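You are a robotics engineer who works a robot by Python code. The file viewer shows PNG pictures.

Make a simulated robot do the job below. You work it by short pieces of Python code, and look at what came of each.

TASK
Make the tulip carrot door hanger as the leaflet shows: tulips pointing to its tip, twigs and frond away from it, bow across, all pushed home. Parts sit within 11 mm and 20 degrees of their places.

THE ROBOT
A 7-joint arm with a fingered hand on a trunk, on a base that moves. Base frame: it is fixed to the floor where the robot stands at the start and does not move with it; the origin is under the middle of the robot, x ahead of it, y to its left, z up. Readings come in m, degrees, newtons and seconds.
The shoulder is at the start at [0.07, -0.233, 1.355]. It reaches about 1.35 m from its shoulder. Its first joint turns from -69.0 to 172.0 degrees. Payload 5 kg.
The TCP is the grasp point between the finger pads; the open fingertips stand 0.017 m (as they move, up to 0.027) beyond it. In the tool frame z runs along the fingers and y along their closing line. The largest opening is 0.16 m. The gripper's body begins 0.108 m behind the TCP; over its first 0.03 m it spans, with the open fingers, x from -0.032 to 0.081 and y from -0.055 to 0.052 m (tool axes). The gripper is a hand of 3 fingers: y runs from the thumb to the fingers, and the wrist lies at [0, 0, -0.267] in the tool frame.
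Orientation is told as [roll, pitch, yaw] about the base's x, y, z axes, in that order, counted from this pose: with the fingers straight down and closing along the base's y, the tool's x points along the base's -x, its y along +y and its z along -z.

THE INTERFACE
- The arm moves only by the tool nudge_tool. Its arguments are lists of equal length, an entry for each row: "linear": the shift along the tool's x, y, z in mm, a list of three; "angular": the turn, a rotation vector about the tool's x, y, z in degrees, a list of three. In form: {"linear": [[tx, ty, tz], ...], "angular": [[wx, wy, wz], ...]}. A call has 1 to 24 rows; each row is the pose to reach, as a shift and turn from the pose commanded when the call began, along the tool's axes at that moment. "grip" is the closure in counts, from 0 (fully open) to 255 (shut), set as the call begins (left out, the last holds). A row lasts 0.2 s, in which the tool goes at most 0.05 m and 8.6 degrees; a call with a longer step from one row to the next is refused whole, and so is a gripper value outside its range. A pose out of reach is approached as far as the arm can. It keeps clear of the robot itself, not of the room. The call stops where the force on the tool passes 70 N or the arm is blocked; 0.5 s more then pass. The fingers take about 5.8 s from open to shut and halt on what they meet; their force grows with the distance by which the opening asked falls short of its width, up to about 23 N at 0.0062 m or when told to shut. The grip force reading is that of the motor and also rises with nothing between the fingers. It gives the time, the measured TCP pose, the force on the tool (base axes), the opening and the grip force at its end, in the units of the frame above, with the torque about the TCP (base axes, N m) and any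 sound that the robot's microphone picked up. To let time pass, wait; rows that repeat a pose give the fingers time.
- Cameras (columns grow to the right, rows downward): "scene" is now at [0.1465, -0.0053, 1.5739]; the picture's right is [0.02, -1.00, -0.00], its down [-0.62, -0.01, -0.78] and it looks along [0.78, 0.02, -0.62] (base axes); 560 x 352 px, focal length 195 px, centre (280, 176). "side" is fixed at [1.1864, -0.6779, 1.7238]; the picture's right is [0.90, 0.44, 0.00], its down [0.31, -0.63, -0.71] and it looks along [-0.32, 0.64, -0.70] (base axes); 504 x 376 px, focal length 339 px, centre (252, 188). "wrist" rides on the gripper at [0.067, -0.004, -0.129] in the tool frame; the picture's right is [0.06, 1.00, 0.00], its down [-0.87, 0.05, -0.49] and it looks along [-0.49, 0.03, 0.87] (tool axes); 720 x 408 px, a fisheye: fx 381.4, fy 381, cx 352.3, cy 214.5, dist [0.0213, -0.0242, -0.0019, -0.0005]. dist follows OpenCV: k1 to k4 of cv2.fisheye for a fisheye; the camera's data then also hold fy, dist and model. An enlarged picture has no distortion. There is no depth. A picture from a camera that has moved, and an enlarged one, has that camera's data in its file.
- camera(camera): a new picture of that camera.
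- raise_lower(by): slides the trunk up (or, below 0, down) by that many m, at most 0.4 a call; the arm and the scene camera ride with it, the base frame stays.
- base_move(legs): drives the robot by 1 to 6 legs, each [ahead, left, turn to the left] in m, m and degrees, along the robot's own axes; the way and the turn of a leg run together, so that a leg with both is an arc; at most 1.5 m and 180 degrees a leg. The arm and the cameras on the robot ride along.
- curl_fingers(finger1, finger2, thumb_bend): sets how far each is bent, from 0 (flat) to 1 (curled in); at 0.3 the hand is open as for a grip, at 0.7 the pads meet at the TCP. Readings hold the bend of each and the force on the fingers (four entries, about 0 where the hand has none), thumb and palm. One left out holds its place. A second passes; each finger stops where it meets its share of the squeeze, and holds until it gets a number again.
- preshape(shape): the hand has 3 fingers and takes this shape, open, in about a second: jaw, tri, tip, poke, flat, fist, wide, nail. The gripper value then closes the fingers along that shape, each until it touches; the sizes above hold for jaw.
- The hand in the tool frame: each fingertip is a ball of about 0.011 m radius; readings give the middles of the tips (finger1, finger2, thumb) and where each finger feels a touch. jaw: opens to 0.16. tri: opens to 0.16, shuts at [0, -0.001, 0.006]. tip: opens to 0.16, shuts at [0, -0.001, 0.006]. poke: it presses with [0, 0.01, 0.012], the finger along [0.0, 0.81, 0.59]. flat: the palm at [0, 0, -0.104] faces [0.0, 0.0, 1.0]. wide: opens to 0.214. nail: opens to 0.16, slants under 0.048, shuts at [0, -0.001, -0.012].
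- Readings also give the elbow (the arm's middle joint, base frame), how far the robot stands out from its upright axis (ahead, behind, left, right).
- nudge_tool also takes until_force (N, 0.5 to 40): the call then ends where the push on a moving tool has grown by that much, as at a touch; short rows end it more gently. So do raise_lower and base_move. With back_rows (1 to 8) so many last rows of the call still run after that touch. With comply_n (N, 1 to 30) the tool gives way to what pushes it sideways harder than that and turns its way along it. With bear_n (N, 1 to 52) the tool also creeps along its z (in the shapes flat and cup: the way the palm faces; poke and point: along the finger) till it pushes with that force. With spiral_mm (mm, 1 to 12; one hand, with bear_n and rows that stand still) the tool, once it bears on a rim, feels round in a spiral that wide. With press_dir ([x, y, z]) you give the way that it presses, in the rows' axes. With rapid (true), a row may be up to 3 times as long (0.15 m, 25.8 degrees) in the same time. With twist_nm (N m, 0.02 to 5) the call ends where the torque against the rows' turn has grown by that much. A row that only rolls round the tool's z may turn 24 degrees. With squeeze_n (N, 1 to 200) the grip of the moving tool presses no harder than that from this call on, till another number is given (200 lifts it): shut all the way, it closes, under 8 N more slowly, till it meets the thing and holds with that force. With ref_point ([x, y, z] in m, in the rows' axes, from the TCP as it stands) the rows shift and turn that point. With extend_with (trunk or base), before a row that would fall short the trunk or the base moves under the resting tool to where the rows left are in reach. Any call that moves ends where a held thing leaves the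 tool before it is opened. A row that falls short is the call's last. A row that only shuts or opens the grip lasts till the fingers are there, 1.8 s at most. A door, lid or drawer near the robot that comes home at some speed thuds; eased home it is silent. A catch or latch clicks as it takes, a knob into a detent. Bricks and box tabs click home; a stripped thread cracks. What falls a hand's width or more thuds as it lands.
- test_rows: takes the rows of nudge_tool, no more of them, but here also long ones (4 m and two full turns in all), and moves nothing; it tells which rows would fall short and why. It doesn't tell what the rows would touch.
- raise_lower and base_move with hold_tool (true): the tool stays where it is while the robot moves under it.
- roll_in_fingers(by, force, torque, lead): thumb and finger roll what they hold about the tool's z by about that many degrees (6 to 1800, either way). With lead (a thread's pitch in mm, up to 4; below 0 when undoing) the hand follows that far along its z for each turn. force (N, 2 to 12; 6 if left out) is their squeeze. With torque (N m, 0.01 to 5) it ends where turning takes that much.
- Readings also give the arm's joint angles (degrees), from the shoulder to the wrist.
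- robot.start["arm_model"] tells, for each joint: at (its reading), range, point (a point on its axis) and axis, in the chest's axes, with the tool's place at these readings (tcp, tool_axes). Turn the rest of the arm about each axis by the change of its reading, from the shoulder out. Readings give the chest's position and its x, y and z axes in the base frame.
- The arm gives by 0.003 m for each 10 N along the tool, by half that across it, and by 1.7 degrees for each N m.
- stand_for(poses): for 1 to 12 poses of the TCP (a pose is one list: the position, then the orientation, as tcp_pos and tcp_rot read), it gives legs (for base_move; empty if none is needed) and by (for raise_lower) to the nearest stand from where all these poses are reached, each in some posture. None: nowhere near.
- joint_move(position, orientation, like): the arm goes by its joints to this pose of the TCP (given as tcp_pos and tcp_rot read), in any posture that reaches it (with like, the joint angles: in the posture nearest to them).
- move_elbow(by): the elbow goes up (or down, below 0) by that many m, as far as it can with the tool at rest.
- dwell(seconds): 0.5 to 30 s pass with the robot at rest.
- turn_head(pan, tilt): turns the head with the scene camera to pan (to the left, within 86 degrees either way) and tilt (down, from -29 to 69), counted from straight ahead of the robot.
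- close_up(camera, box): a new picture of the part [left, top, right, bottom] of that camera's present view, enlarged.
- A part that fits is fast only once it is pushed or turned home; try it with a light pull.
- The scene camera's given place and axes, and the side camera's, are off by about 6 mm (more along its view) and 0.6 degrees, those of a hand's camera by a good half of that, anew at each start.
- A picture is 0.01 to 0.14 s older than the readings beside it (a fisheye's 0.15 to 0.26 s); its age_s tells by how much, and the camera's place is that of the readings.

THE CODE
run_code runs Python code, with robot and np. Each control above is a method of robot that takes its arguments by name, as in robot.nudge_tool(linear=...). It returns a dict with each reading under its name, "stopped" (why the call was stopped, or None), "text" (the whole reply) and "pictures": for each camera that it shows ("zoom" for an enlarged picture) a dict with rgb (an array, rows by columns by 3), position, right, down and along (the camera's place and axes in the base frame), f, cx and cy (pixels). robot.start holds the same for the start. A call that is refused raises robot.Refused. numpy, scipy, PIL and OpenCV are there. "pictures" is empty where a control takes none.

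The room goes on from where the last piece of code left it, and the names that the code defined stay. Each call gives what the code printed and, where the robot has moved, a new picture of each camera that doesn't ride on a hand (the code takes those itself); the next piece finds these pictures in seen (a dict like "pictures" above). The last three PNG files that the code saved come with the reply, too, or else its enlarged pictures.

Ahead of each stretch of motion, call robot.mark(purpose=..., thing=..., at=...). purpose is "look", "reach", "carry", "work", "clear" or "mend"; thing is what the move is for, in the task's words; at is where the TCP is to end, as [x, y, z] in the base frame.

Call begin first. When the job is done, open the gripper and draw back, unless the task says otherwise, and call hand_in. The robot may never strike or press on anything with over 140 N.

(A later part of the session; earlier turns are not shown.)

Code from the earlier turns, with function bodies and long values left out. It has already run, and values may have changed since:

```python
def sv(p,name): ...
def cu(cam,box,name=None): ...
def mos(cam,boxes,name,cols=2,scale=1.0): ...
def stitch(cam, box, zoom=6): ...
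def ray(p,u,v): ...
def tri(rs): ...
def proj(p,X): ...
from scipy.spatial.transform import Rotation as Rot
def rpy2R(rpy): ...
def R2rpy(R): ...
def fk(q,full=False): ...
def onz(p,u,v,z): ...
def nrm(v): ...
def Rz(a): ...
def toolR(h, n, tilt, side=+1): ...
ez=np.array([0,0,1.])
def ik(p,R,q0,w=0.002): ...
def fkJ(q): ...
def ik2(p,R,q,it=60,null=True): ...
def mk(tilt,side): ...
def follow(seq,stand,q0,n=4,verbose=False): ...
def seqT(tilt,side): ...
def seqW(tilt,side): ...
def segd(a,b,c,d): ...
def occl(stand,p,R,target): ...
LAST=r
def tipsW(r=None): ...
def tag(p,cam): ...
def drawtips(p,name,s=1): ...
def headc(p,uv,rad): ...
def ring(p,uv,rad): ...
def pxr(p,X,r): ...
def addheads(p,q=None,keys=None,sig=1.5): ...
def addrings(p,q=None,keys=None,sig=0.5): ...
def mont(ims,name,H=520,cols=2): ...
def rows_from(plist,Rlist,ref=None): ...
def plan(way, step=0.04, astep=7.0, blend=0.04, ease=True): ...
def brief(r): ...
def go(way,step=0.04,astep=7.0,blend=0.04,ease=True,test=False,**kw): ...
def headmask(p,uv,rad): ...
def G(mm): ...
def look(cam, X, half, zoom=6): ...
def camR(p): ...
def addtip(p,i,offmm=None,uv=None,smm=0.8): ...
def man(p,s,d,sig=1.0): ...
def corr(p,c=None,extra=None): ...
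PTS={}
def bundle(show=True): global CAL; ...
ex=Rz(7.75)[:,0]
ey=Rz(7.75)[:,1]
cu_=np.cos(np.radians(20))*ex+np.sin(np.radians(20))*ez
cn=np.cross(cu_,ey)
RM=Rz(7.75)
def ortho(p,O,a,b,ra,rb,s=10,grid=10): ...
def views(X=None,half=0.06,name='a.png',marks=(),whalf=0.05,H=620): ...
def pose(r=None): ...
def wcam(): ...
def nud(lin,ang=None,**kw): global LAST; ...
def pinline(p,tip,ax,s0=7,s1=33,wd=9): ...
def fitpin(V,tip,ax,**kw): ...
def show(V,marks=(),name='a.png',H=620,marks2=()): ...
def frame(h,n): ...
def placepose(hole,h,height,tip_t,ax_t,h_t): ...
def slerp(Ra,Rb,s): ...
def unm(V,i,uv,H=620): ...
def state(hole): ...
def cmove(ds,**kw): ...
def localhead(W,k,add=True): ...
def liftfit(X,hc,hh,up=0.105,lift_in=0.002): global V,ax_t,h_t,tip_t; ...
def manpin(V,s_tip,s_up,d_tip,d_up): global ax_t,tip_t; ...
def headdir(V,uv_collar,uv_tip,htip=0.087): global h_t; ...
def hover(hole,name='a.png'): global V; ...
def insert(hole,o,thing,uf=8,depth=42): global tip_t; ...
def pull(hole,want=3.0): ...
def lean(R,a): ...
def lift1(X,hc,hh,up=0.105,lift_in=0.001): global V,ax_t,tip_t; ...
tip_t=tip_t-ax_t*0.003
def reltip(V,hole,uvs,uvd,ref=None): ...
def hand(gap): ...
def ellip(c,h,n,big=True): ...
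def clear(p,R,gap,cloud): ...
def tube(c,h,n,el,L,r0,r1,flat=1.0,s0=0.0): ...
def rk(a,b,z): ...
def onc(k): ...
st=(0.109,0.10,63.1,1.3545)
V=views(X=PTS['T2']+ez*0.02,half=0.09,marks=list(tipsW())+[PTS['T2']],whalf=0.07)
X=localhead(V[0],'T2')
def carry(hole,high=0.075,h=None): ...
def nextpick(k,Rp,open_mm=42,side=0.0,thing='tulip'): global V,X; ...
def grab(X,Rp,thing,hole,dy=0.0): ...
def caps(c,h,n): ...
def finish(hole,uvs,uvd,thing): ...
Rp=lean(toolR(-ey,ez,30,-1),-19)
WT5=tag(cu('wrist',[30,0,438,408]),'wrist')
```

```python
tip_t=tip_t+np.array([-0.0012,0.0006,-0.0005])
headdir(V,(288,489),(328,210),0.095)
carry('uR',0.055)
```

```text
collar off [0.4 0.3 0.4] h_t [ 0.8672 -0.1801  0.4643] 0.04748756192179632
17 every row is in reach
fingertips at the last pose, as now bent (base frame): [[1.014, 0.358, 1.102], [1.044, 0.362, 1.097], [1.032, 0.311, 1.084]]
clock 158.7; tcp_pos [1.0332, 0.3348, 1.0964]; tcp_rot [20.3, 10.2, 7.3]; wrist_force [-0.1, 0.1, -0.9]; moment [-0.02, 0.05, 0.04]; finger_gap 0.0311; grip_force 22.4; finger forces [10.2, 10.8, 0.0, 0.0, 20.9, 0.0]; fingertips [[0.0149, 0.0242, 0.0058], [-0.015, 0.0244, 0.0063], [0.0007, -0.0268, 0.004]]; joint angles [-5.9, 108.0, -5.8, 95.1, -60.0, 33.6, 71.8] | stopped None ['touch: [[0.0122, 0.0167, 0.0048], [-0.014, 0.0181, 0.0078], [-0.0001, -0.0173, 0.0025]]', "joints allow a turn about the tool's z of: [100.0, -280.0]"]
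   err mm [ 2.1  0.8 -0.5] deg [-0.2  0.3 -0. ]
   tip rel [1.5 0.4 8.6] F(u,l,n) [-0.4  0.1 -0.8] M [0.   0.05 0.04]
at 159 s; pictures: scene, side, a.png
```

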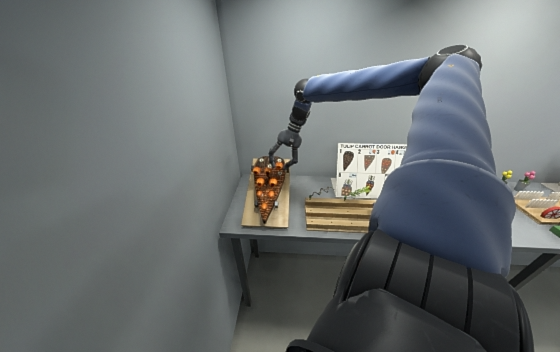

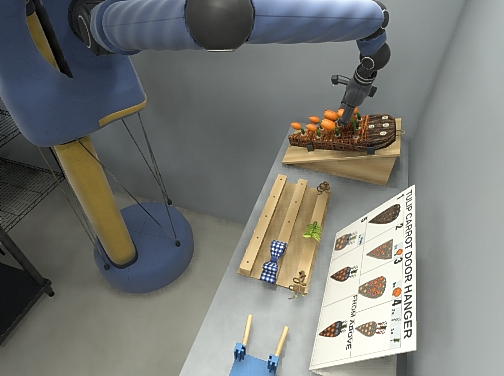

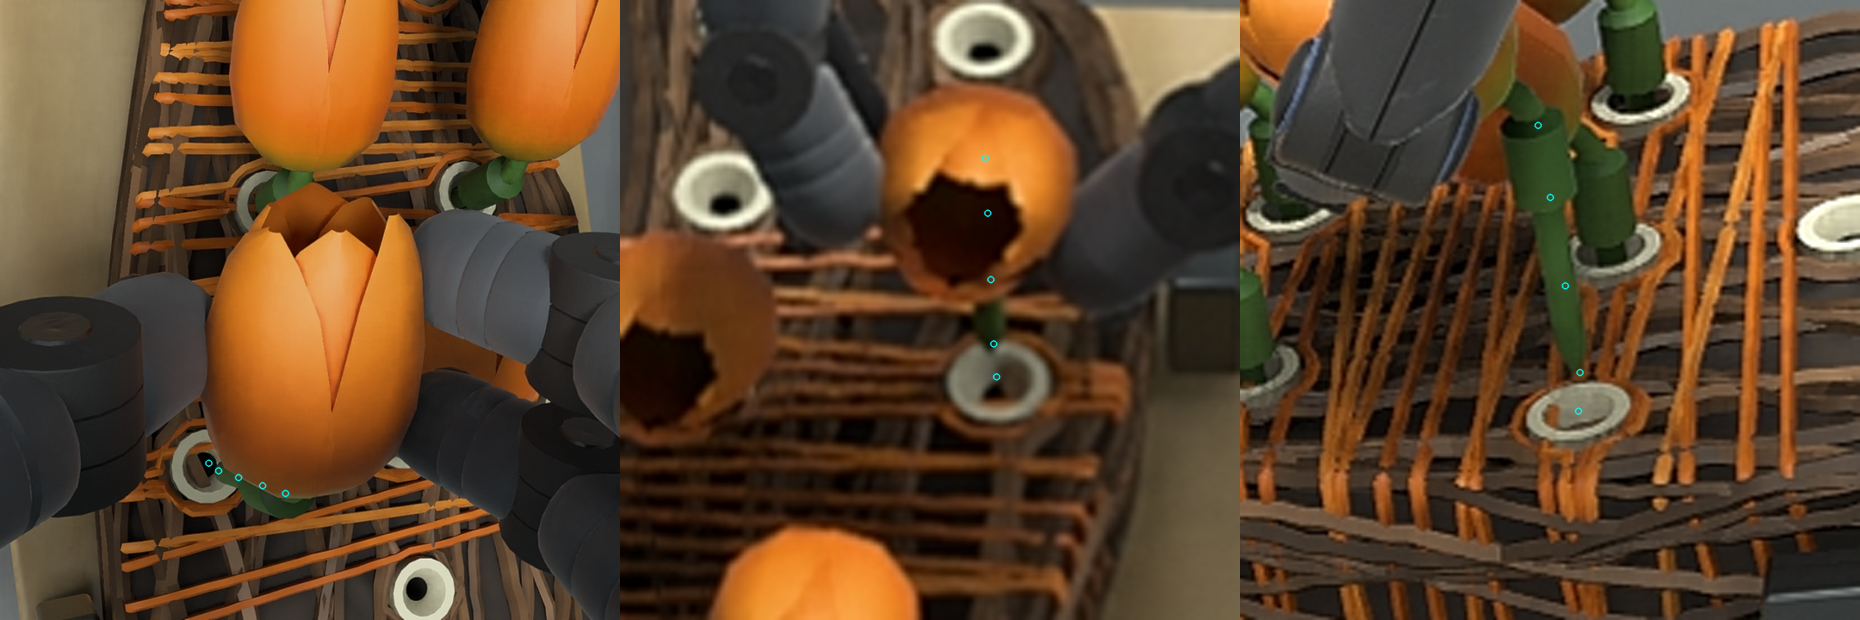

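```python
finish('uR',(993,352),(1578,379),'tulip')
```

```text
tip rel [1.2 0.7 7.2] [0.3, 0.3]
clock 162.1; tcp_pos [1.0472, 0.3361, 1.0523]; tcp_rot [20.2, 10.0, 7.1]; wrist_force [-1.5, -3.0, 3.4]; moment [-0.03, 0.01, -0.01]; finger_gap 0.0314; grip_force 22.9; finger forces [10.2, 11.6, 0.0, 0.0, 23.4, 0.0]; fingertips [[0.0149, 0.0242, 0.0058], [-0.015, 0.0244, 0.0063], [0.0007, -0.0268, 0.004]]; joint angles [-12.1, 106.7, -3.6, 92.7, -57.1, 32.5, 70.6] | stopped stopped in row 14: the force on the tool changed by as much as was asked; the commanded pose now lies on the row's line, as far along as the tool got ['touch: [[0.0116, 0.0171, 0.0034], [-0.0135, 0.0178, 0.0085], [0.0002, -0.0184, 0.0017]]', "joints allow a turn about the tool's z of: [110.0, -290.0]", 'heard: snap', "stopped in row 14: the force on the tool changed by as much as was asked; the commanded pose now lies on the row's line, as far along as the tool got"]
   tip rel [ -0.2  -0.9 -38.9] F(u,l,n) [-0.6 -2.8  3.8] M [-0.03  0.01  0.  ]
   tip rel [ -0.2  -0.9 -38.9] F(u,l,n) [-0.6 -2.8  3.8] M [-0.03  0.01  0.  ]
clock 162.9; tcp_pos [1.047, 0.3361, 1.0527]; tcp_rot [20.2, 10.0, 7.2]; wrist_force [4.0, -1.2, -5.1]; moment [0.01, -0.02, 0.0]; finger_gap 0.0312; grip_force 22.9; finger forces [9.2, 10.5, 0.0, 0.1, 23.2, 0.0]; fingertips [[0.0149, 0.0242, 0.0058], [-0.015, 0.0244, 0.0063], [0.0007, -0.0268, 0.004]]; joint angles [-11.5, 106.7, -3.9, 93.0, -57.4, 32.2, 70.7] | stopped None ['mean force: [3.05, -1.66, -4.11]', 'touch: [[0.0119, 0.0153, 0.0036], [-0.0141, 0.0172, 0.0077], [0.0004, -0.0184, 0.0016]]', "joints allow a turn about the tool's z of: [110.0, -290.0]"]
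   tip rel [ -0.2  -0.8 -38.4] F(u,l,n) [ 1.2 -2.1 -4.8] M [ 0.01 -0.02 -0.  ]
(np.float64(-4.819207685694759), np.float64(0.47986926822731135))
   tip rel [ -0.2  -0.8 -38.4] F(u,l,n) [ 1.2 -2.1 -4.8] M [ 0.01 -0.02 -0.  ]
at 163 s; pictures: scene, side, a.png
```

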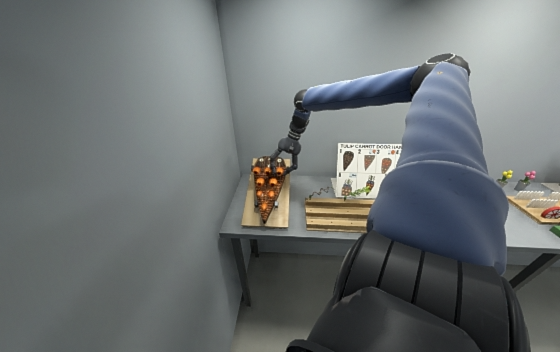

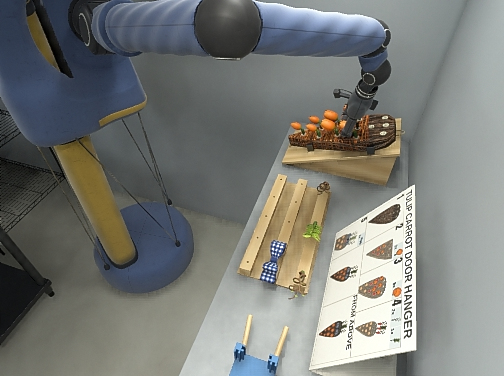

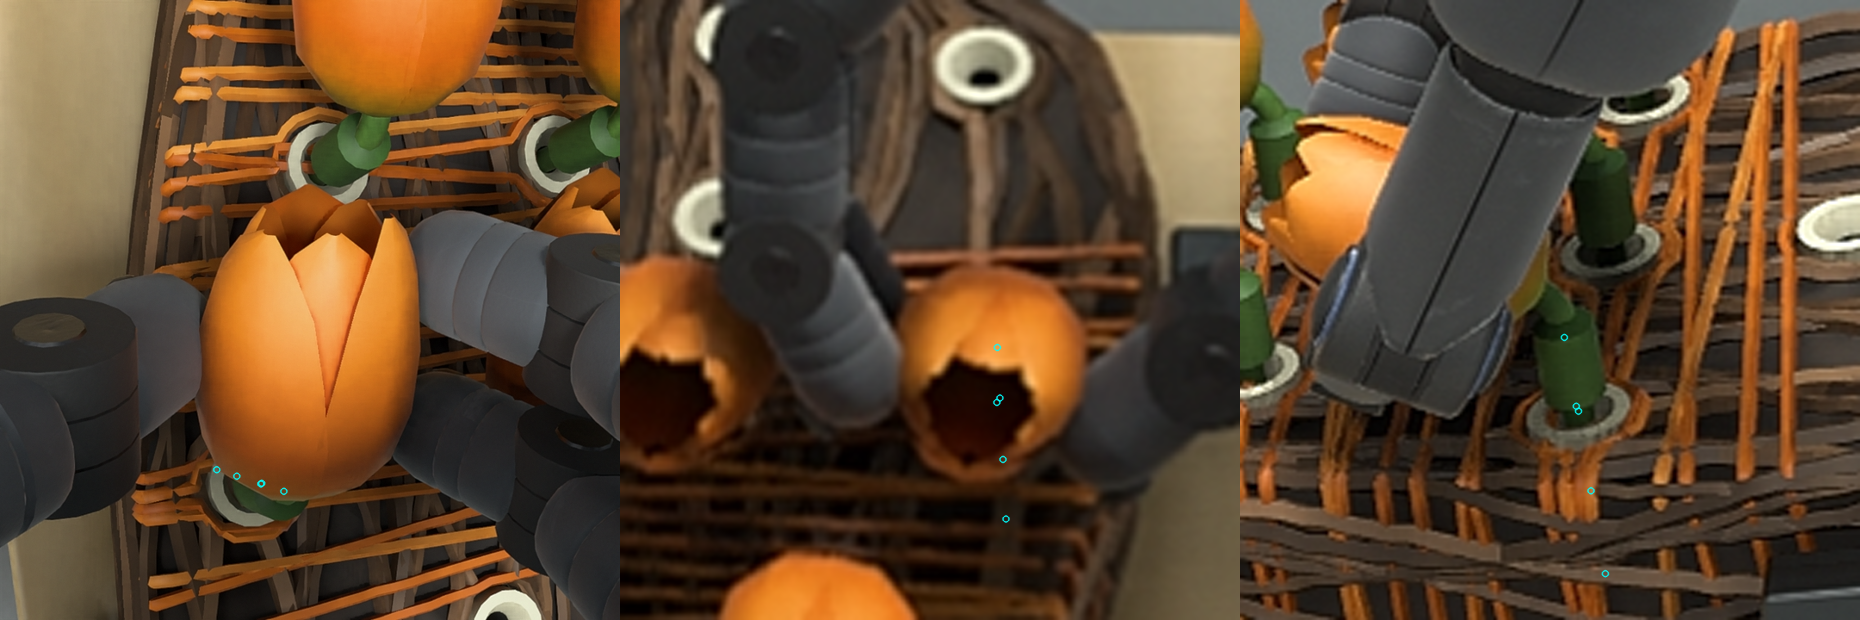

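```python
def twigenv(top,h,n):
    a=np.cos(np.radians(26))*h+np.sin(np.radians(26))*n;b=np.cross(n,h);d=np.cross(a,b)
    s=np.linspace(6,128,62);rl=np.interp(s,[6,12,20,45,100,128],[3,7,11,14,22,20]);rv=np.interp(s,[6,12,20,45,128],[3,7,11,13,14]);ph=np.linspace(0,2*np.pi,20)
    return np.array([top+(si*a+l*np.cos(f)*b+v*np.sin(f)*d)/1000 for si,l,v in zip(s,rl,rv) for f in ph])
def frondenv(top,h,n):
    a=np.cos(np.radians(31))*h+np.sin(np.radians(31))*n;b=np.cross(n,h);d=np.cross(a,b)
    s=np.linspace(6,130,62);rl=np.interp(s,[6,22,35,100,130],[2,3,22,26,22]);rv=np.interp(s,[6,22,35,130],[2,3,7,8]);ph=np.linspace(0,2*np.pi,20)
    return np.array([top+(si*a+l*np.cos(f)*b+v*np.sin(f)*d)/1000 for si,l,v in zip(s,rl,rv) for f in ph])
def collar(top,n):
    a=nrm(np.cross(n,ey));b=np.cross(n,a)
    return np.array([top+0.006*(np.cos(f)*a+np.sin(f)*b)-n*z for z in (0,.008,.016) for f in np.linspace(0,6.28,12)])
OFFC=np.array([0.0076,-0.0003,0.0043])   # pinch point in the tool frame
def pinchR(h,n,psi,tilt,ln):
    h2=Rot.from_rotvec(n*np.radians(-psi)).apply(h)
    return lean(toolR(h2,n,tilt,-1),ln)
R_=pinchR(-ey,ez,20,0,0);print('twig dir in tool',R_.T@-ey)
top=lambda k:PTS[k]+cn*0.019
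for psi in (10,20,28):
  for tilt in (-5,0,5):
    for ln in (0,-6):
        R_=pinchR(cu_,cn,psi,tilt,ln)
        pM=top('wM')-cn*0.0055-R_@OFFC;pR=top('wR')-cn*0.0055-R_@OFFC
        S=hand(9);low=((S[:,:3]@R_.T+pM-PTS['wM'])@cn-S[:,3]).min()*1000
        print(psi,tilt,ln,'own',clear(pR,R_,9,twigenv(top('wR'),cu_,cn)),'nb twig',[clear(pM,R_,g_,np.vstack([twigenv(top('wL'),cu_,cn),collar(top('wL'),cn)])) for g_ in (9,17)],
          'nb frond',[clear(pR,R_,g_,np.vstack([frondenv(top('wM'),cu_,cn),collar(top('wM'),cn)])) for g_ in (9,17)],
          'L after M',[clear(top('wL')-cn*0.0055-R_@OFFC,R_,g_,np.vstack([frondenv(top('wM'),cu_,cn),collar(top('wM'),cn)])) for g_ in (9,17)],'low',low.round(1))
Ra=pinchR(-ey,ez,20,0,-5);Rb=pinchR(cu_,cn,20,0,-5)
print(follow([(PTS['tw2'],Ra),(PTS['frond'],Ra),(PTS['tw1']+ez*.12,Ra),(top('wL')+cn*.1,Rb),(top('wL'),Rb),(top('wR'),Rb)],st,np.array([-20,125,-20,115,-60,10,0.]),verbose=True))
bundle(False)
for k in ('frond','tw1','tw2'):print(k,(RM.T@PTS[k]*1000).round(1))
```

```text
twig dir in tool [ 0.9397 -0.342   0.    ]
10 -5 0 own 2.4 nb twig [1.7, -0.5] nb frond [10.9, 8.0] L after M [3.3, 1.5] low -0.0
10 -5 -6 own 1.5 nb twig [-2.6, -4.4] nb frond [7.8, 5.0] L after M [7.3, 5.3] low 0.4
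10 0 0 own 2.1 nb twig [2.7, 0.6] nb frond [10.8, 7.9] L after M [4.2, 2.3] low 1.3
10 0 -6 own 1.3 nb twig [-1.5, -3.1] nb frond [7.7, 4.8] L after M [8.1, 6.2] low 0.2
10 5 0 own 1.8 nb twig [3.8, 1.8] nb frond [10.7, 7.7] L after M [5.1, 3.2] low -1.3
10 5 -6 own 1.0 nb twig [-0.3, -1.9] nb frond [7.6, 4.7] L after M [8.9, 7.0] low -1.0
20 -5 0 own 3.8 nb twig [-0.4, -2.9] nb frond [10.4, 7.4] L after M [5.1, 3.7] low -0.0
20 -5 -6 own 3.0 nb twig [-5.2, -7.3] nb frond [6.8, 4.4] L after M [8.0, 6.5] low 0.4
20 0 0 own 3.5 nb twig [-0.3, -2.9] nb frond [9.8, 6.9] L after M [6.5, 5.0] low 1.3
20 0 -6 own 2.7 nb twig [-5.0, -7.3] nb frond [6.8, 3.9] L after M [9.4, 7.7] low 0.2
20 5 0 own 3.2 nb twig [-0.3, -2.8] nb frond [9.2, 6.2] L after M [7.7, 6.3] low -1.3
20 5 -6 own 2.5 nb twig [-5.1, -7.1] nb frond [6.1, 3.2] L after M [10.7, 9.0] low -1.0
28 -5 0 own 4.7 nb twig [-1.7, -3.9] nb frond [7.1, 5.4] L after M [8.1, 7.0] low -0.0
28 -5 -6 own 4.0 nb twig [-6.9, -9.1] nb frond [2.7, 1.3] L after M [10.2, 9.0] low 0.4
28 0 0 own 4.5 nb twig [-1.8, -4.0] nb frond [8.7, 6.9] L after M [9.5, 8.4] low 1.3
28 0 -6 own 3.8 nb twig [-6.8, -8.8] nb frond [4.2, 2.7] L after M [11.6, 10.4] low 0.2
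28 5 0 own 4.2 nb twig [-1.9, -4.5] nb frond [8.9, 6.2] L after M [10.9, 9.7] low -1.3
28 5 -6 own 3.5 nb twig [-7.0, -9.1] nb frond [5.1, 2.9] L after M [12.9, 11.6] low -1.0
[ 12. 117. -75.  86. -32.  34. -24.] [ 0.79 -0.21  1.57]
[  8. 114. -55.  95. -44.  25. -15.] [ 0.81 -0.19  1.56]
[ -6. 118. -25.  99. -55.  28.  -4.] [ 0.82 -0.12  1.6 ]
[-36. 135.  11.  88. -59.  17. -77.] [0.81 0.11 1.66]
[-47. 130.  17.  83. -57.  12. -79.] [0.85 0.13 1.59]
[-36. 124.   8.  89. -57.   8. -84.] [0.85 0.04 1.59]
[np.float64(30.44167466459386), np.float64(30.587558012234425), np.float64(28.573211537819788), np.float64(12.460047222304695), np.float64(14.656803745490151), np.float64(18.527064236643156)]
{'scene': [-3.21, 2.06, 13.74, -0.19, -0.2, 0.09], 'side': [3.38, 6.61, -0.41, 0.01, -0.18, 0.01], 'wrist': [-2.13, -1.13, -1.17, 0.37, 0.37, -0.02]} [2.1  2.3  1.22 0.15 0.13 0.11 2.2  2.52 2.07 0.14 0.13 0.11 0.58 0.59 0.92 0.14 0.13 0.12]
[('scene', 0.5), ('side', 0.1), ('scene', 0.1), ('scene', 0.4), ('side', 0.4), ('wrist', 0.3), ('wrist', 0.6), ('wrist', 0.2), ('wrist', 0.5), ('wrist', 0.3), ('wrist', 0.4), ('wrist', 0.5), ('wrist', 0.5), ('wrist', 0.2), ('wrist', 0.1), ('side', 0.8), ('side', 0.6), ('scene', 1.1)]
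frond [1058.9 -151.7  924.3]
tw1 [1062.9   28.7  920.6]
tw2 [1059.  -330.8  923.5]
at 163 s; pictures: none, as the robot has not moved
```

```python
p,R=pose()
robot.mark(purpose='clear',thing='tulip',at=(p-R[:,2]*0.045).tolist())
cmove([[0,-1.2,-1.6]]*2,grip=G(39))
p,R=pose();go([(p-R[:,2]*0.045,R)],step=0.025,ease=False)
TOP={'frond':rk(1058.9,-151.5,924.2),'tw1':rk(1058.9,28.3,924.2),'tw2':rk(1058.9,-331,924.0)}
Rp=pinchR(-ey,ez,24,0,-2)
g=TOP['frond']-ez*0.0055-Rp@OFFC
robot.mark(purpose='reach',thing='frond',at=g.tolist())
v1=p-R[:,2]*0.065;v3=g+ez*0.10+ey*0.02;v2=v1+(v3-v1)*0.6;v2[2]=1.085
way=[(v1,R),(v2,slerp(R,Rp,0.8)),(v3,Rp),(g+ez*0.028,Rp)]
go(way,test=True)
go(way,blend=0.03,grip=G(20))
V=views(X=TOP['frond']+ez*0.01,half=0.06,marks=list(tipsW())+[TOP['frond']],whalf=0.045)
```

```text
clock 163.8; tcp_pos [1.047, 0.334, 1.0543]; tcp_rot [20.2, 9.8, 7.3]; wrist_force [-0.8, -0.3, 0.6]; moment [-0.01, -0.02, -0.01]; finger_gap 0.0375; grip_force 0.1; finger forces [0.1, 0.1, 0.0, 0.1, 0.0, 0.0]; fingertips [[0.015, 0.0271, 0.0063], [-0.0152, 0.0279, 0.0071], [0.0001, -0.0303, 0.0041]]; joint angles [-11.1, 106.6, -4.2, 93.0, -57.4, 32.3, 70.5] | stopped None ["joints allow a turn about the tool's z of: [110.0, -290.0]"]
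clock 164.6; tcp_pos [1.0558, 0.3212, 1.0958]; tcp_rot [20.3, 9.8, 7.2]; wrist_force [-0.9, -0.2, -1.1]; moment [-0.01, -0.02, -0.01]; finger_gap 0.0381; grip_force 0.0; finger forces [0.1, 0.0, 0.1, 0.1, 0.0, 0.0]; fingertips [[0.0154, 0.03, 0.0057], [-0.0152, 0.0279, 0.0071], [-0.0007, -0.0306, 0.0052]]; joint angles [-6.4, 108.2, -6.5, 91.9, -60.4, 35.0, 68.8] | stopped None ["joints allow a turn about the tool's z of: [110.0, -290.0]"]
   err mm [ 0.7  1.4 -0.5] deg [ 0.2 -0.1 -0. ]
16 every row is in reach
fingertips at the last pose, as now bent (base frame): [[1.037, -0.007, 0.947], [1.046, 0.021, 0.946], [1.1, -0.01, 0.946]]
clock 168.2; tcp_pos [1.0721, -0.0011, 0.9513]; tcp_rot [2.1, 0.1, 73.7]; wrist_force [-1.1, 0.4, -0.1]; moment [0.01, -0.03, -0.01]; finger_gap 0.0213; grip_force 0.0; finger forces [0.1, 0.1, 0.1, 0.1, 0.0, 0.0]; fingertips [[0.0159, 0.0211, 0.005], [-0.0146, 0.0205, 0.0052], [-0.0002, -0.0217, 0.0051]]; joint angles [6.4, 119.2, -54.7, 99.6, -39.9, 23.3, -7.1] | stopped None ["joints allow a turn about the tool's z of: [190.0, -210.0]"]
   err mm [-0.4 -0.8  0.5] deg [-0.1  0.1 -0.1]
at 168 s; pictures: scene, side, a.png
```

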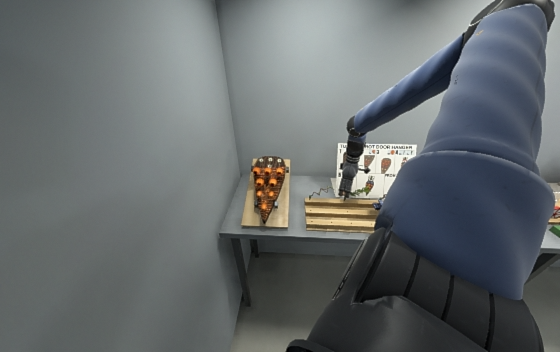

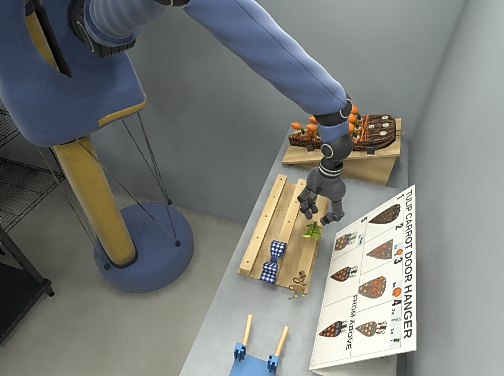

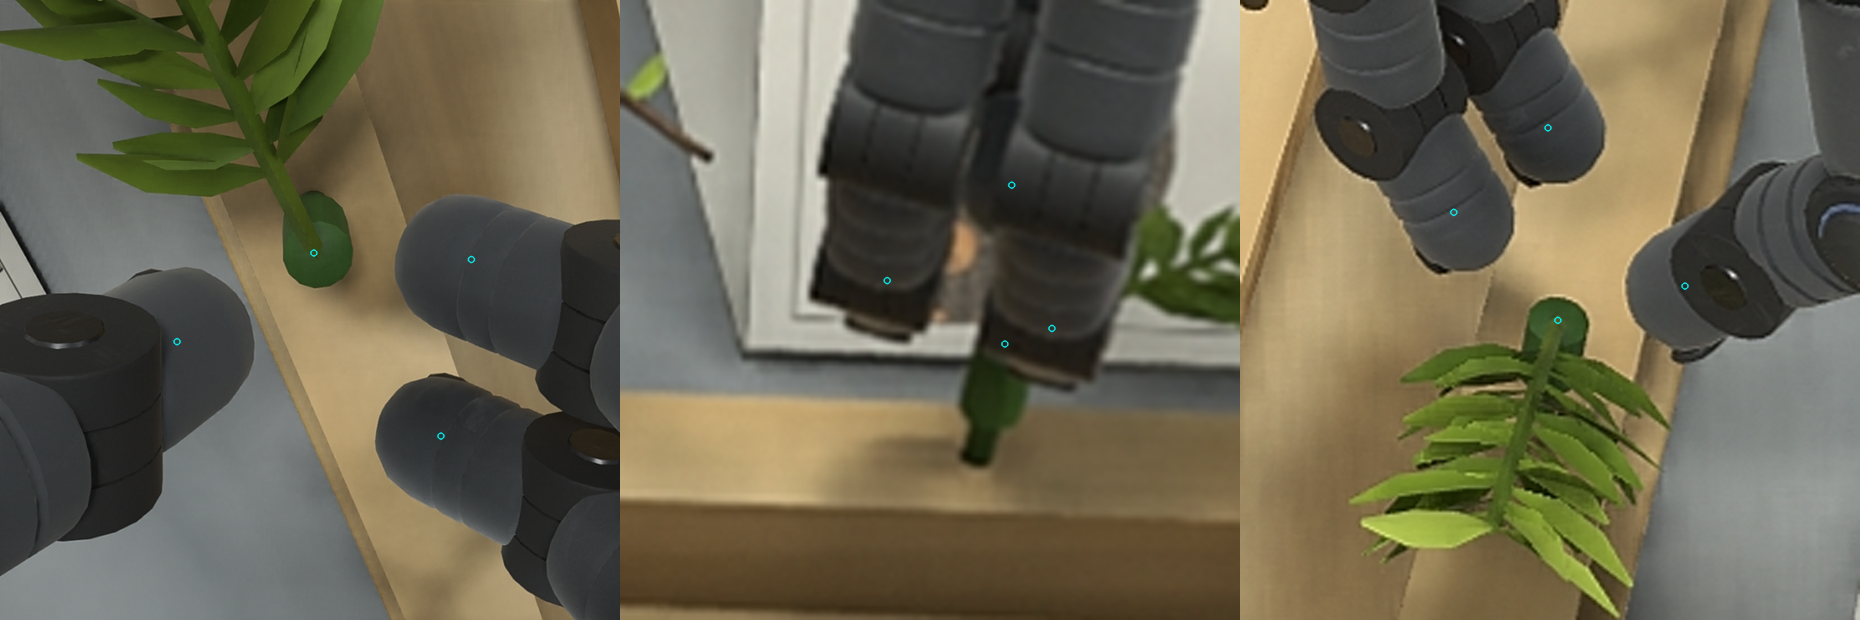

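```python
def tri2(V,uvw,uvd,i2=2):
    x,e=tri([ray(corr(V[0]),*unm(V,0,uvw)),ray(corr(V[i2]),*unm(V,i2,uvd))]);print((RM.T@x*1000).round(1),e);return x
tri2(V,(318,254),(1557,320))
X=onz(corr(V[0]),*unm(V,0,(318,254)),0.9242);print((RM.T@X*1000).round(1))
g=X-ez*0.0055-Rp@OFFC
go([(g,Rp)],step=0.008,until_force=3)
p,R=pose();print('collar top in tool',R.T@(X-p)*1000)
V=views(X=X,half=0.05,marks=list(tipsW())+[X],whalf=0.04)
```

```text
[1058.6 -150.3  922.6] [0.2, 0.2]
[1058.3 -151.   924.2]
clock 170.0; tcp_pos [1.0712, 0.0005, 0.9226]; tcp_rot [2.0, 0.0, 73.5]; wrist_force [0.5, -0.2, 0.8]; moment [-0.01, 0.05, 0.01]; finger_gap 0.0213; grip_force 0.1; finger forces [0.1, 0.1, 0.0, 0.0, 0.0, 0.0]; fingertips [[0.0159, 0.0211, 0.005], [-0.0146, 0.0205, 0.0052], [-0.0002, -0.0217, 0.0051]]; joint angles [5.8, 116.9, -55.1, 99.0, -39.2, 21.4, -7.1] | stopped None ["joints allow a turn about the tool's z of: [190.0, -210.0]"]
   err mm [-0.5 -0.1 -0.4] deg [-0.   0.1 -0.2]
collar top in tool [ 7.3149 -0.576  -1.6529]
at 170 s; pictures: scene, side, a.png
```

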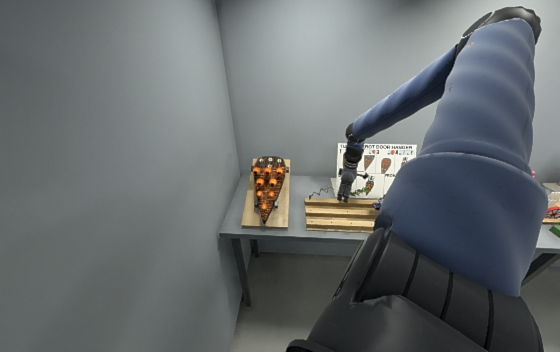

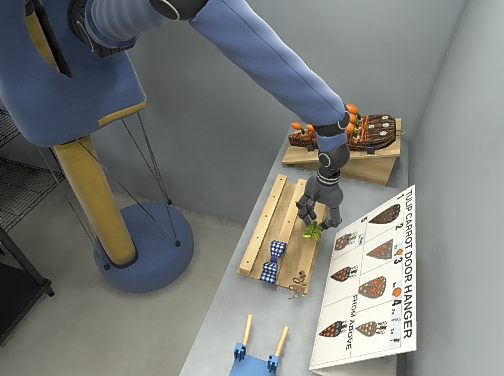

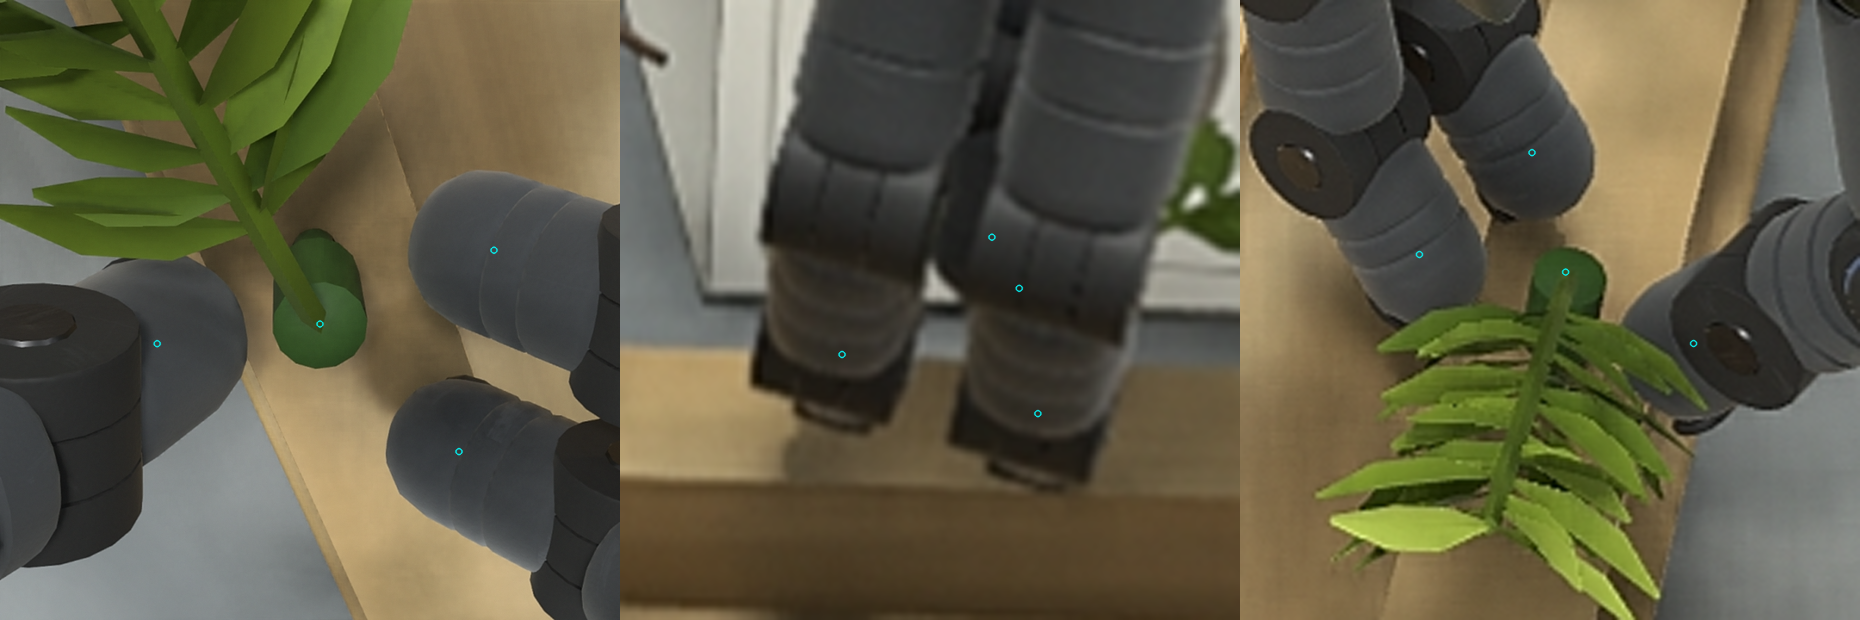

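```python
nud([[0,0,0]],grip=255)
print(LAST['bend'])
V=views(X=X,half=0.05,marks=list(tipsW())+[X],whalf=0.04)
```

```text
clock 171.8; tcp_pos [1.0713, -0.0003, 0.9225]; tcp_rot [2.0, 0.0, 73.6]; wrist_force [3.7, 0.5, 0.3]; moment [-0.02, 0.03, -0.02]; finger_gap 0.0033; grip_force 23.1; finger forces [13.1, 0.0, 0.0, 0.0, 18.3, 0.0]; fingertips [[0.0148, 0.012, 0.0052], [-0.0152, -0.0003, 0.0003], [-0.0003, -0.0125, 0.0035]]; joint angles [5.7, 116.9, -54.9, 98.9, -39.2, 21.5, -7.1] | stopped None ['mean force: [0.94, 0.13, 0.07]', 'touch: [[0.0114, 0.0057, 0.0049], -, [0.0023, -0.0047, 0.0041]]', "joints allow a turn about the tool's z of: [190.0, -210.0]"]
[0.69, 0.74, 0.69]
at 172 s; pictures: scene, side, a.png
```

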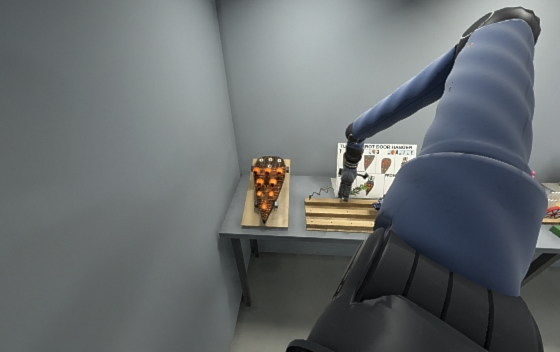

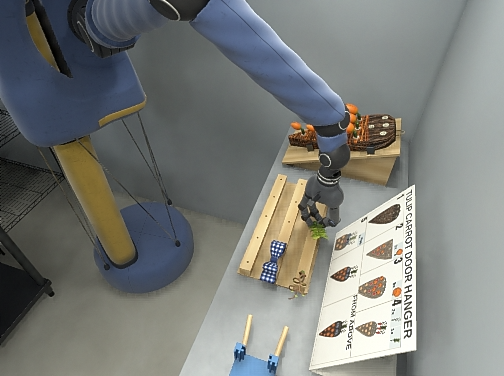

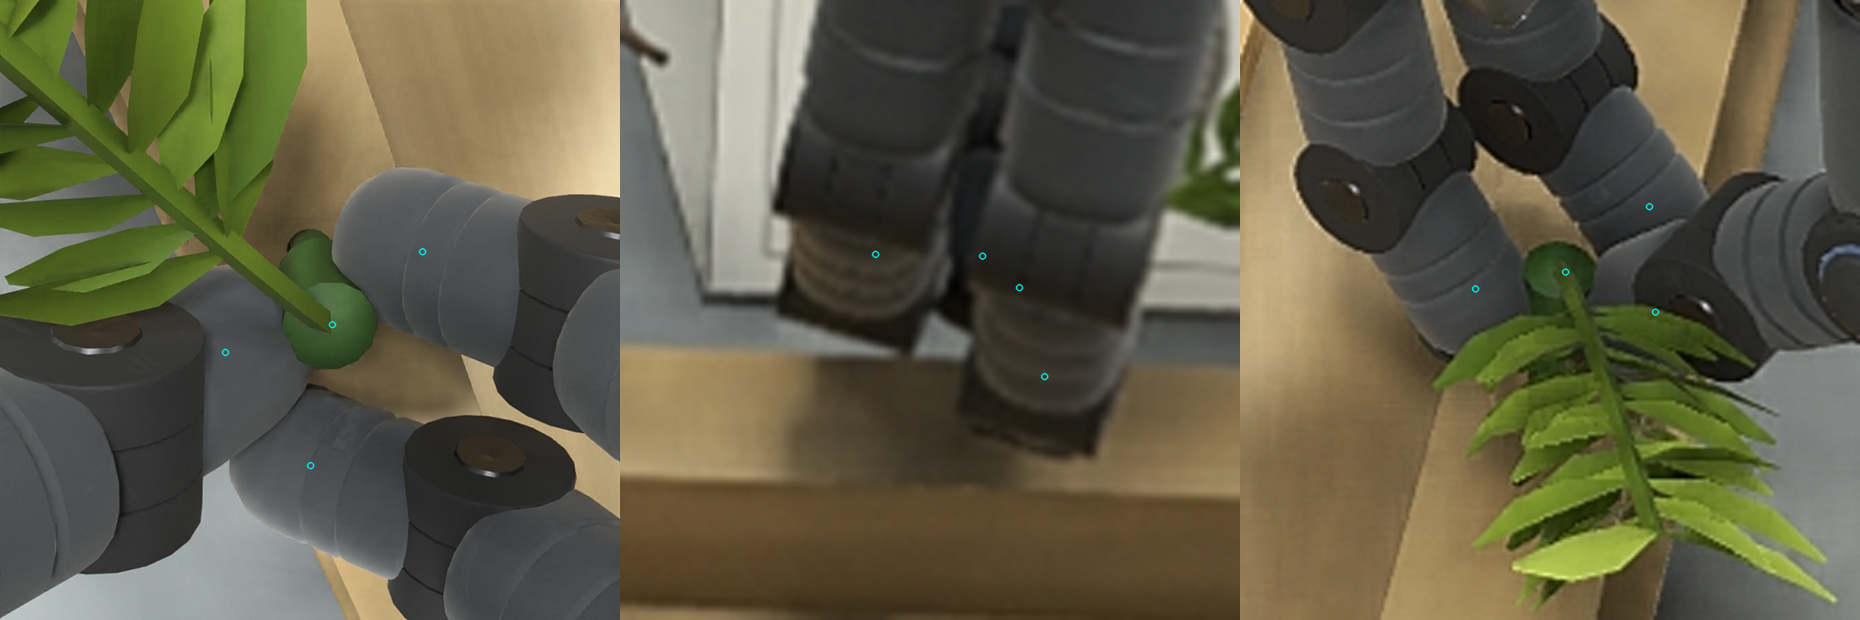

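```python
robot.mark(purpose='carry',thing='frond',at=(PTS['wM']+cn*0.018-cu_*0.007).tolist())
p,R=pose()
nud([R.T@(ex*1.2+ez*z) for z in (3,8,15,21)])
p,R=pose();V=views(X=p,half=0.05,marks=list(tipsW()),whalf=0.04)
```

```text
clock 173.1; tcp_pos [1.0709, 0.0007, 0.9436]; tcp_rot [1.9, 0.1, 73.6]; wrist_force [-0.5, -0.8, 0.4]; moment [-0.04, 0.05, 0.0]; finger_gap 0.0028; grip_force 23.1; finger forces [15.1, 0.1, 0.1, 0.0, 17.5, 0.0]; fingertips [[0.0148, 0.012, 0.0052], [-0.0152, -0.0003, 0.0003], [-0.0003, -0.0125, 0.0035]]; joint angles [6.2, 118.5, -54.7, 99.4, -39.9, 22.8, -7.1] | stopped None ['touch: [[0.0107, 0.0061, 0.0059], -, [0.0011, -0.0039, 0.0031]]', "joints allow a turn about the tool's z of: [190.0, -210.0]"]
at 173 s; pictures: scene, side, a.png
```

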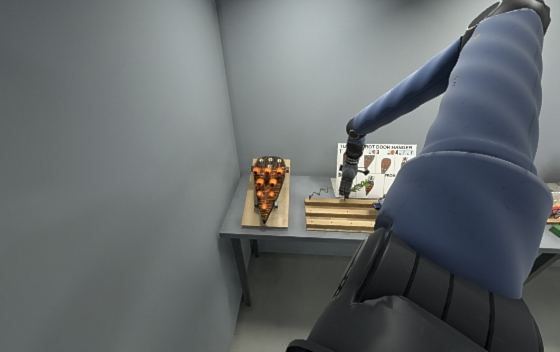

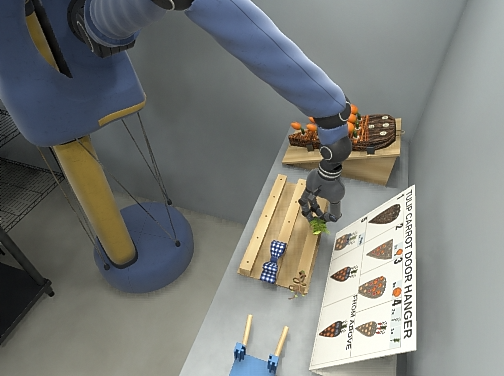

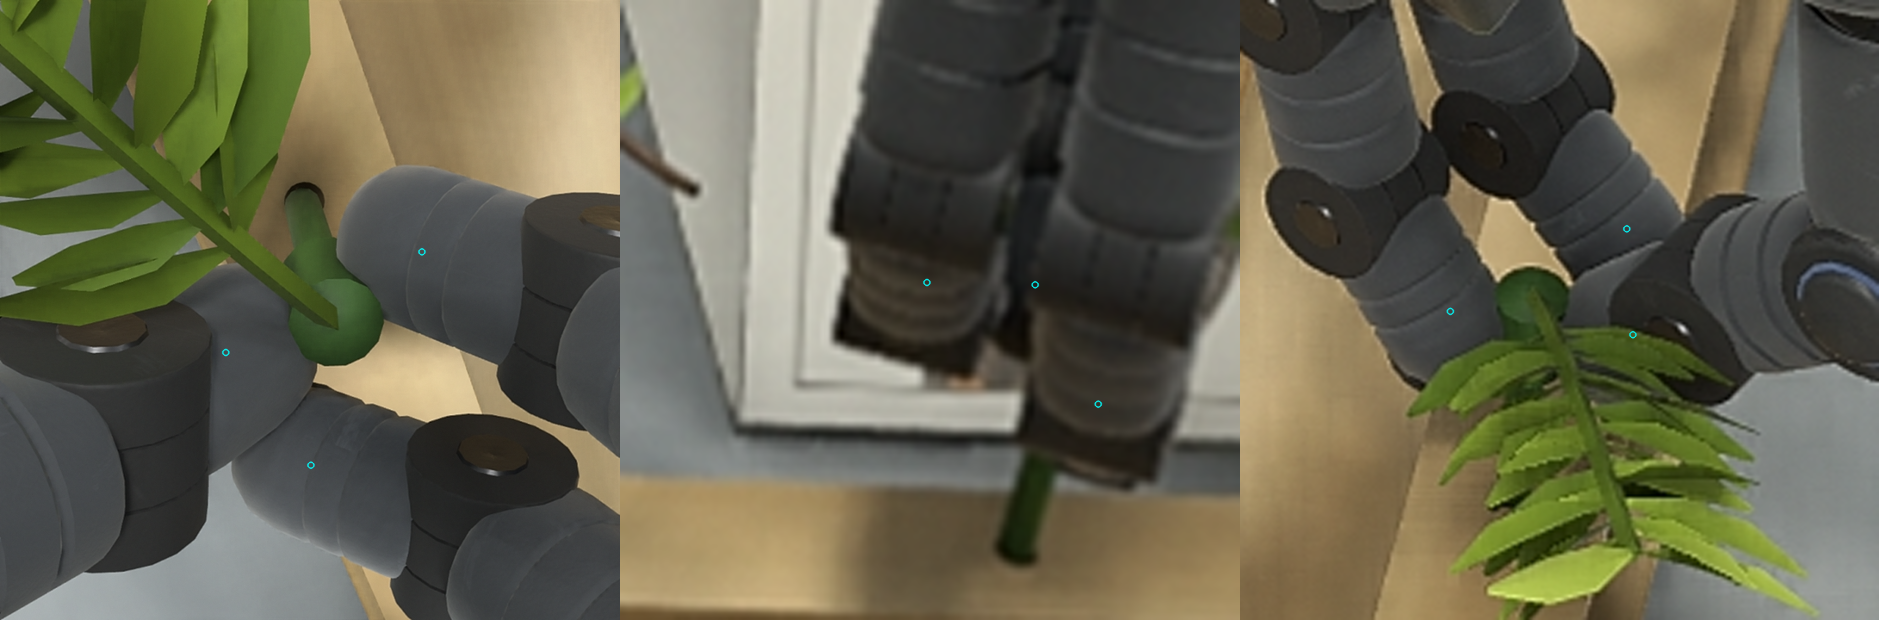

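```python
p,R=pose()
go([(p+ez*0.02,R),(p+ez*0.09-ex*0.01,R)],step=0.02,blend=0.01)
p,R=pose();V=views(X=p-ez*0.015,half=0.06,whalf=0.06)
```

```text
clock 175.0; tcp_pos [1.0622, -0.0014, 1.035]; tcp_rot [1.9, 0.0, 73.6]; wrist_force [0.7, 0.2, 0.4]; moment [-0.02, -0.01, 0.01]; finger_gap 0.0028; grip_force 23.3; finger forces [15.8, 0.0, 0.1, 0.0, 18.9, 0.0]; fingertips [[0.0148, 0.012, 0.0052], [-0.0152, -0.0003, 0.0003], [0.0003, -0.011, 0.0036]]; joint angles [9.1, 125.7, -54.0, 102.3, -42.2, 28.0, -6.9] | stopped None ['touch: [[0.0111, 0.0058, 0.0054], -, [0.0021, -0.0046, 0.0038]]', "joints allow a turn about the tool's z of: [190.0, -200.0]"]
   err mm [0.8 0.1 1.1] deg [ 0.1 -0.1  0. ]
at 175 s; pictures: scene, side, a.png
```

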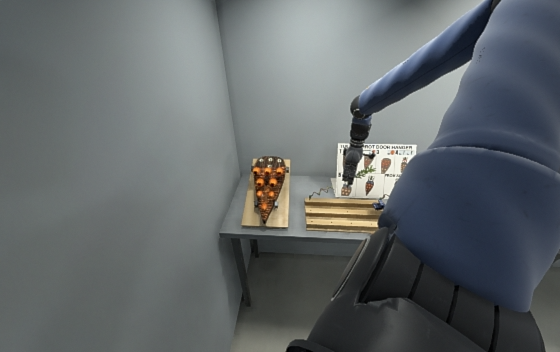

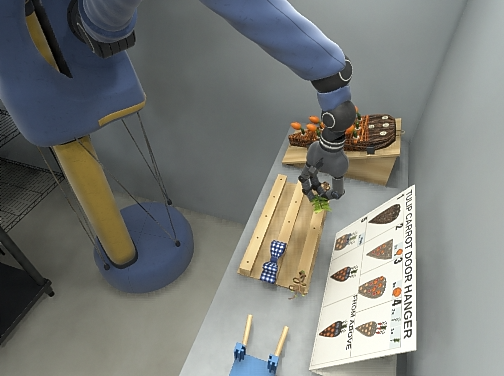

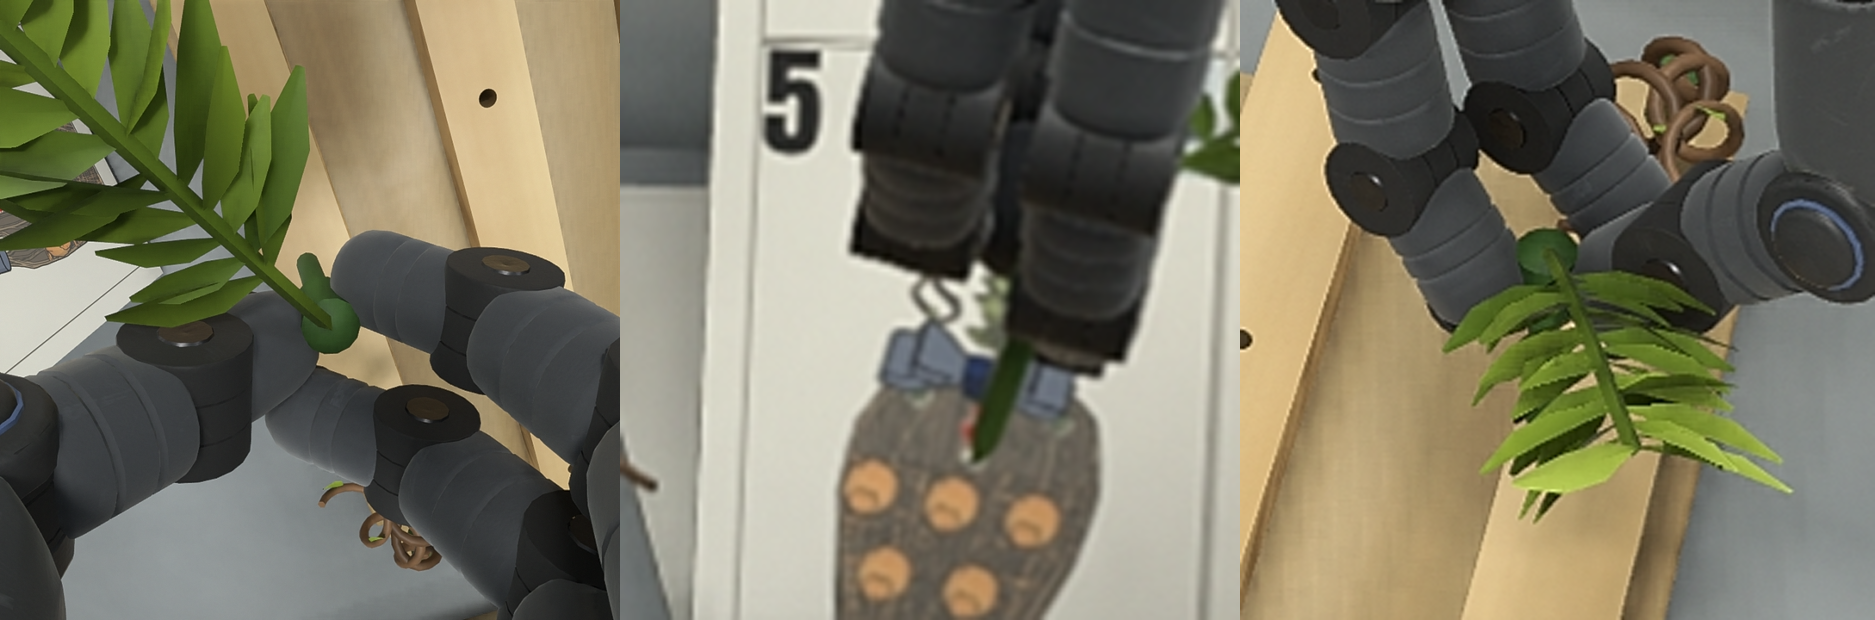

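```python
p,R=pose()
tp=tri2(V,(331,325),(1548,252));tt=tri2(V,(306,258),(975,463),1)
print(R.T@(tp-p)*1000,R.T@(tt-p)*1000,np.linalg.norm(tp-tt))
ax_t=R.T@nrm(tp-tt);tip_t=R.T@(tt-p);print(ax_t)
def plane(V,i,a,b): return nrm(np.cross(ray(corr(V[i]),*unm(V,i,a))[1],ray(corr(V[i]),*unm(V,i,b))[1]))
d=nrm(np.cross(plane(V,0,(331,325),(306,258)),plane(V,1,(975,463),(1018,348))));print('axis by planes',R.T@d*np.sign(d[2]))
n0=plane(V,0,(331,325),(0,28));n2=plane(V,2,(1548,252),(1634,447))
d=nrm(np.cross(n0,n2));d*=np.sign(d[2]);print('stalk',R.T@d,np.degrees(np.arcsin(d@(R@ax_t))))
def azim(nplane,el):
    ax=R@ax_t;F=frame(R[:,0],ax);best=[]
    for az in np.arange(-80,20,0.25):
        v=F@np.array([np.cos(np.radians(el))*np.cos(np.radians(az)),np.cos(np.radians(el))*np.sin(np.radians(-az)),np.sin(np.radians(el))]);best.append((abs(v@nplane),az,R.T@v))
    return min(best,key=lambda b:b[0])[1:]
print(azim(n0,30),azim(n2,30))
h_t=azim(n0,30)[1]
pq,Rq=placepose('wM',cu_,0.010,tip_t,ax_t,h_t);print(pq,R2rpy(Rq))
S=hand(5);pf=pq-cn*0.048;print('low',((S[:,:3]@Rq.T+pf-PTS['wM'])@cn-S[:,3]).min()*1000)
v2=pq+cn*0.05-ey*0.10;v1=p+(v2-p)*0.25;v1[2]=p[2]+0.06
way=[(v1,slerp(R,Rq,0.15)),(v2,slerp(R,Rq,0.85)),(pq+cn*0.04,Rq),(pq,Rq)]
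go(way,test=True)
print('frond tip',RM.T@(pq+cn*.04+Rq@(h_t*0.135)))
```

```text
[1047.8 -148.  1032.6] [0.3, 0.3]
[1051.8 -146.3  981.1] [1.2, 1.2]
[5.3732 2.242  2.2357] [ 2.1873 -2.5331 53.6629] 0.05174653945136414
[ 0.0616  0.0923 -0.9938]
axis by planes [ 0.1026  0.0935 -0.9903]
stalk [ 0.679  -0.5492 -0.4872] 28.38088716150252
(np.float64(-41.75), array([ 0.6757, -0.5317, -0.5106])) (np.float64(-41.5), array([ 0.6782, -0.5289, -0.5102]))
[1.1411 0.4123 1.1095] [ -8.5673  18.2122 143.3496]
low -2.1193707646743776
16 every row is in reach
fingertips at the last pose, as now bent (base frame): [[1.146, 0.393, 1.106], [1.128, 0.42, 1.104], [1.146, 0.421, 1.108]]
frond tip [1.2594 0.2547 1.2505]
at 175 s; pictures: scene, side
```

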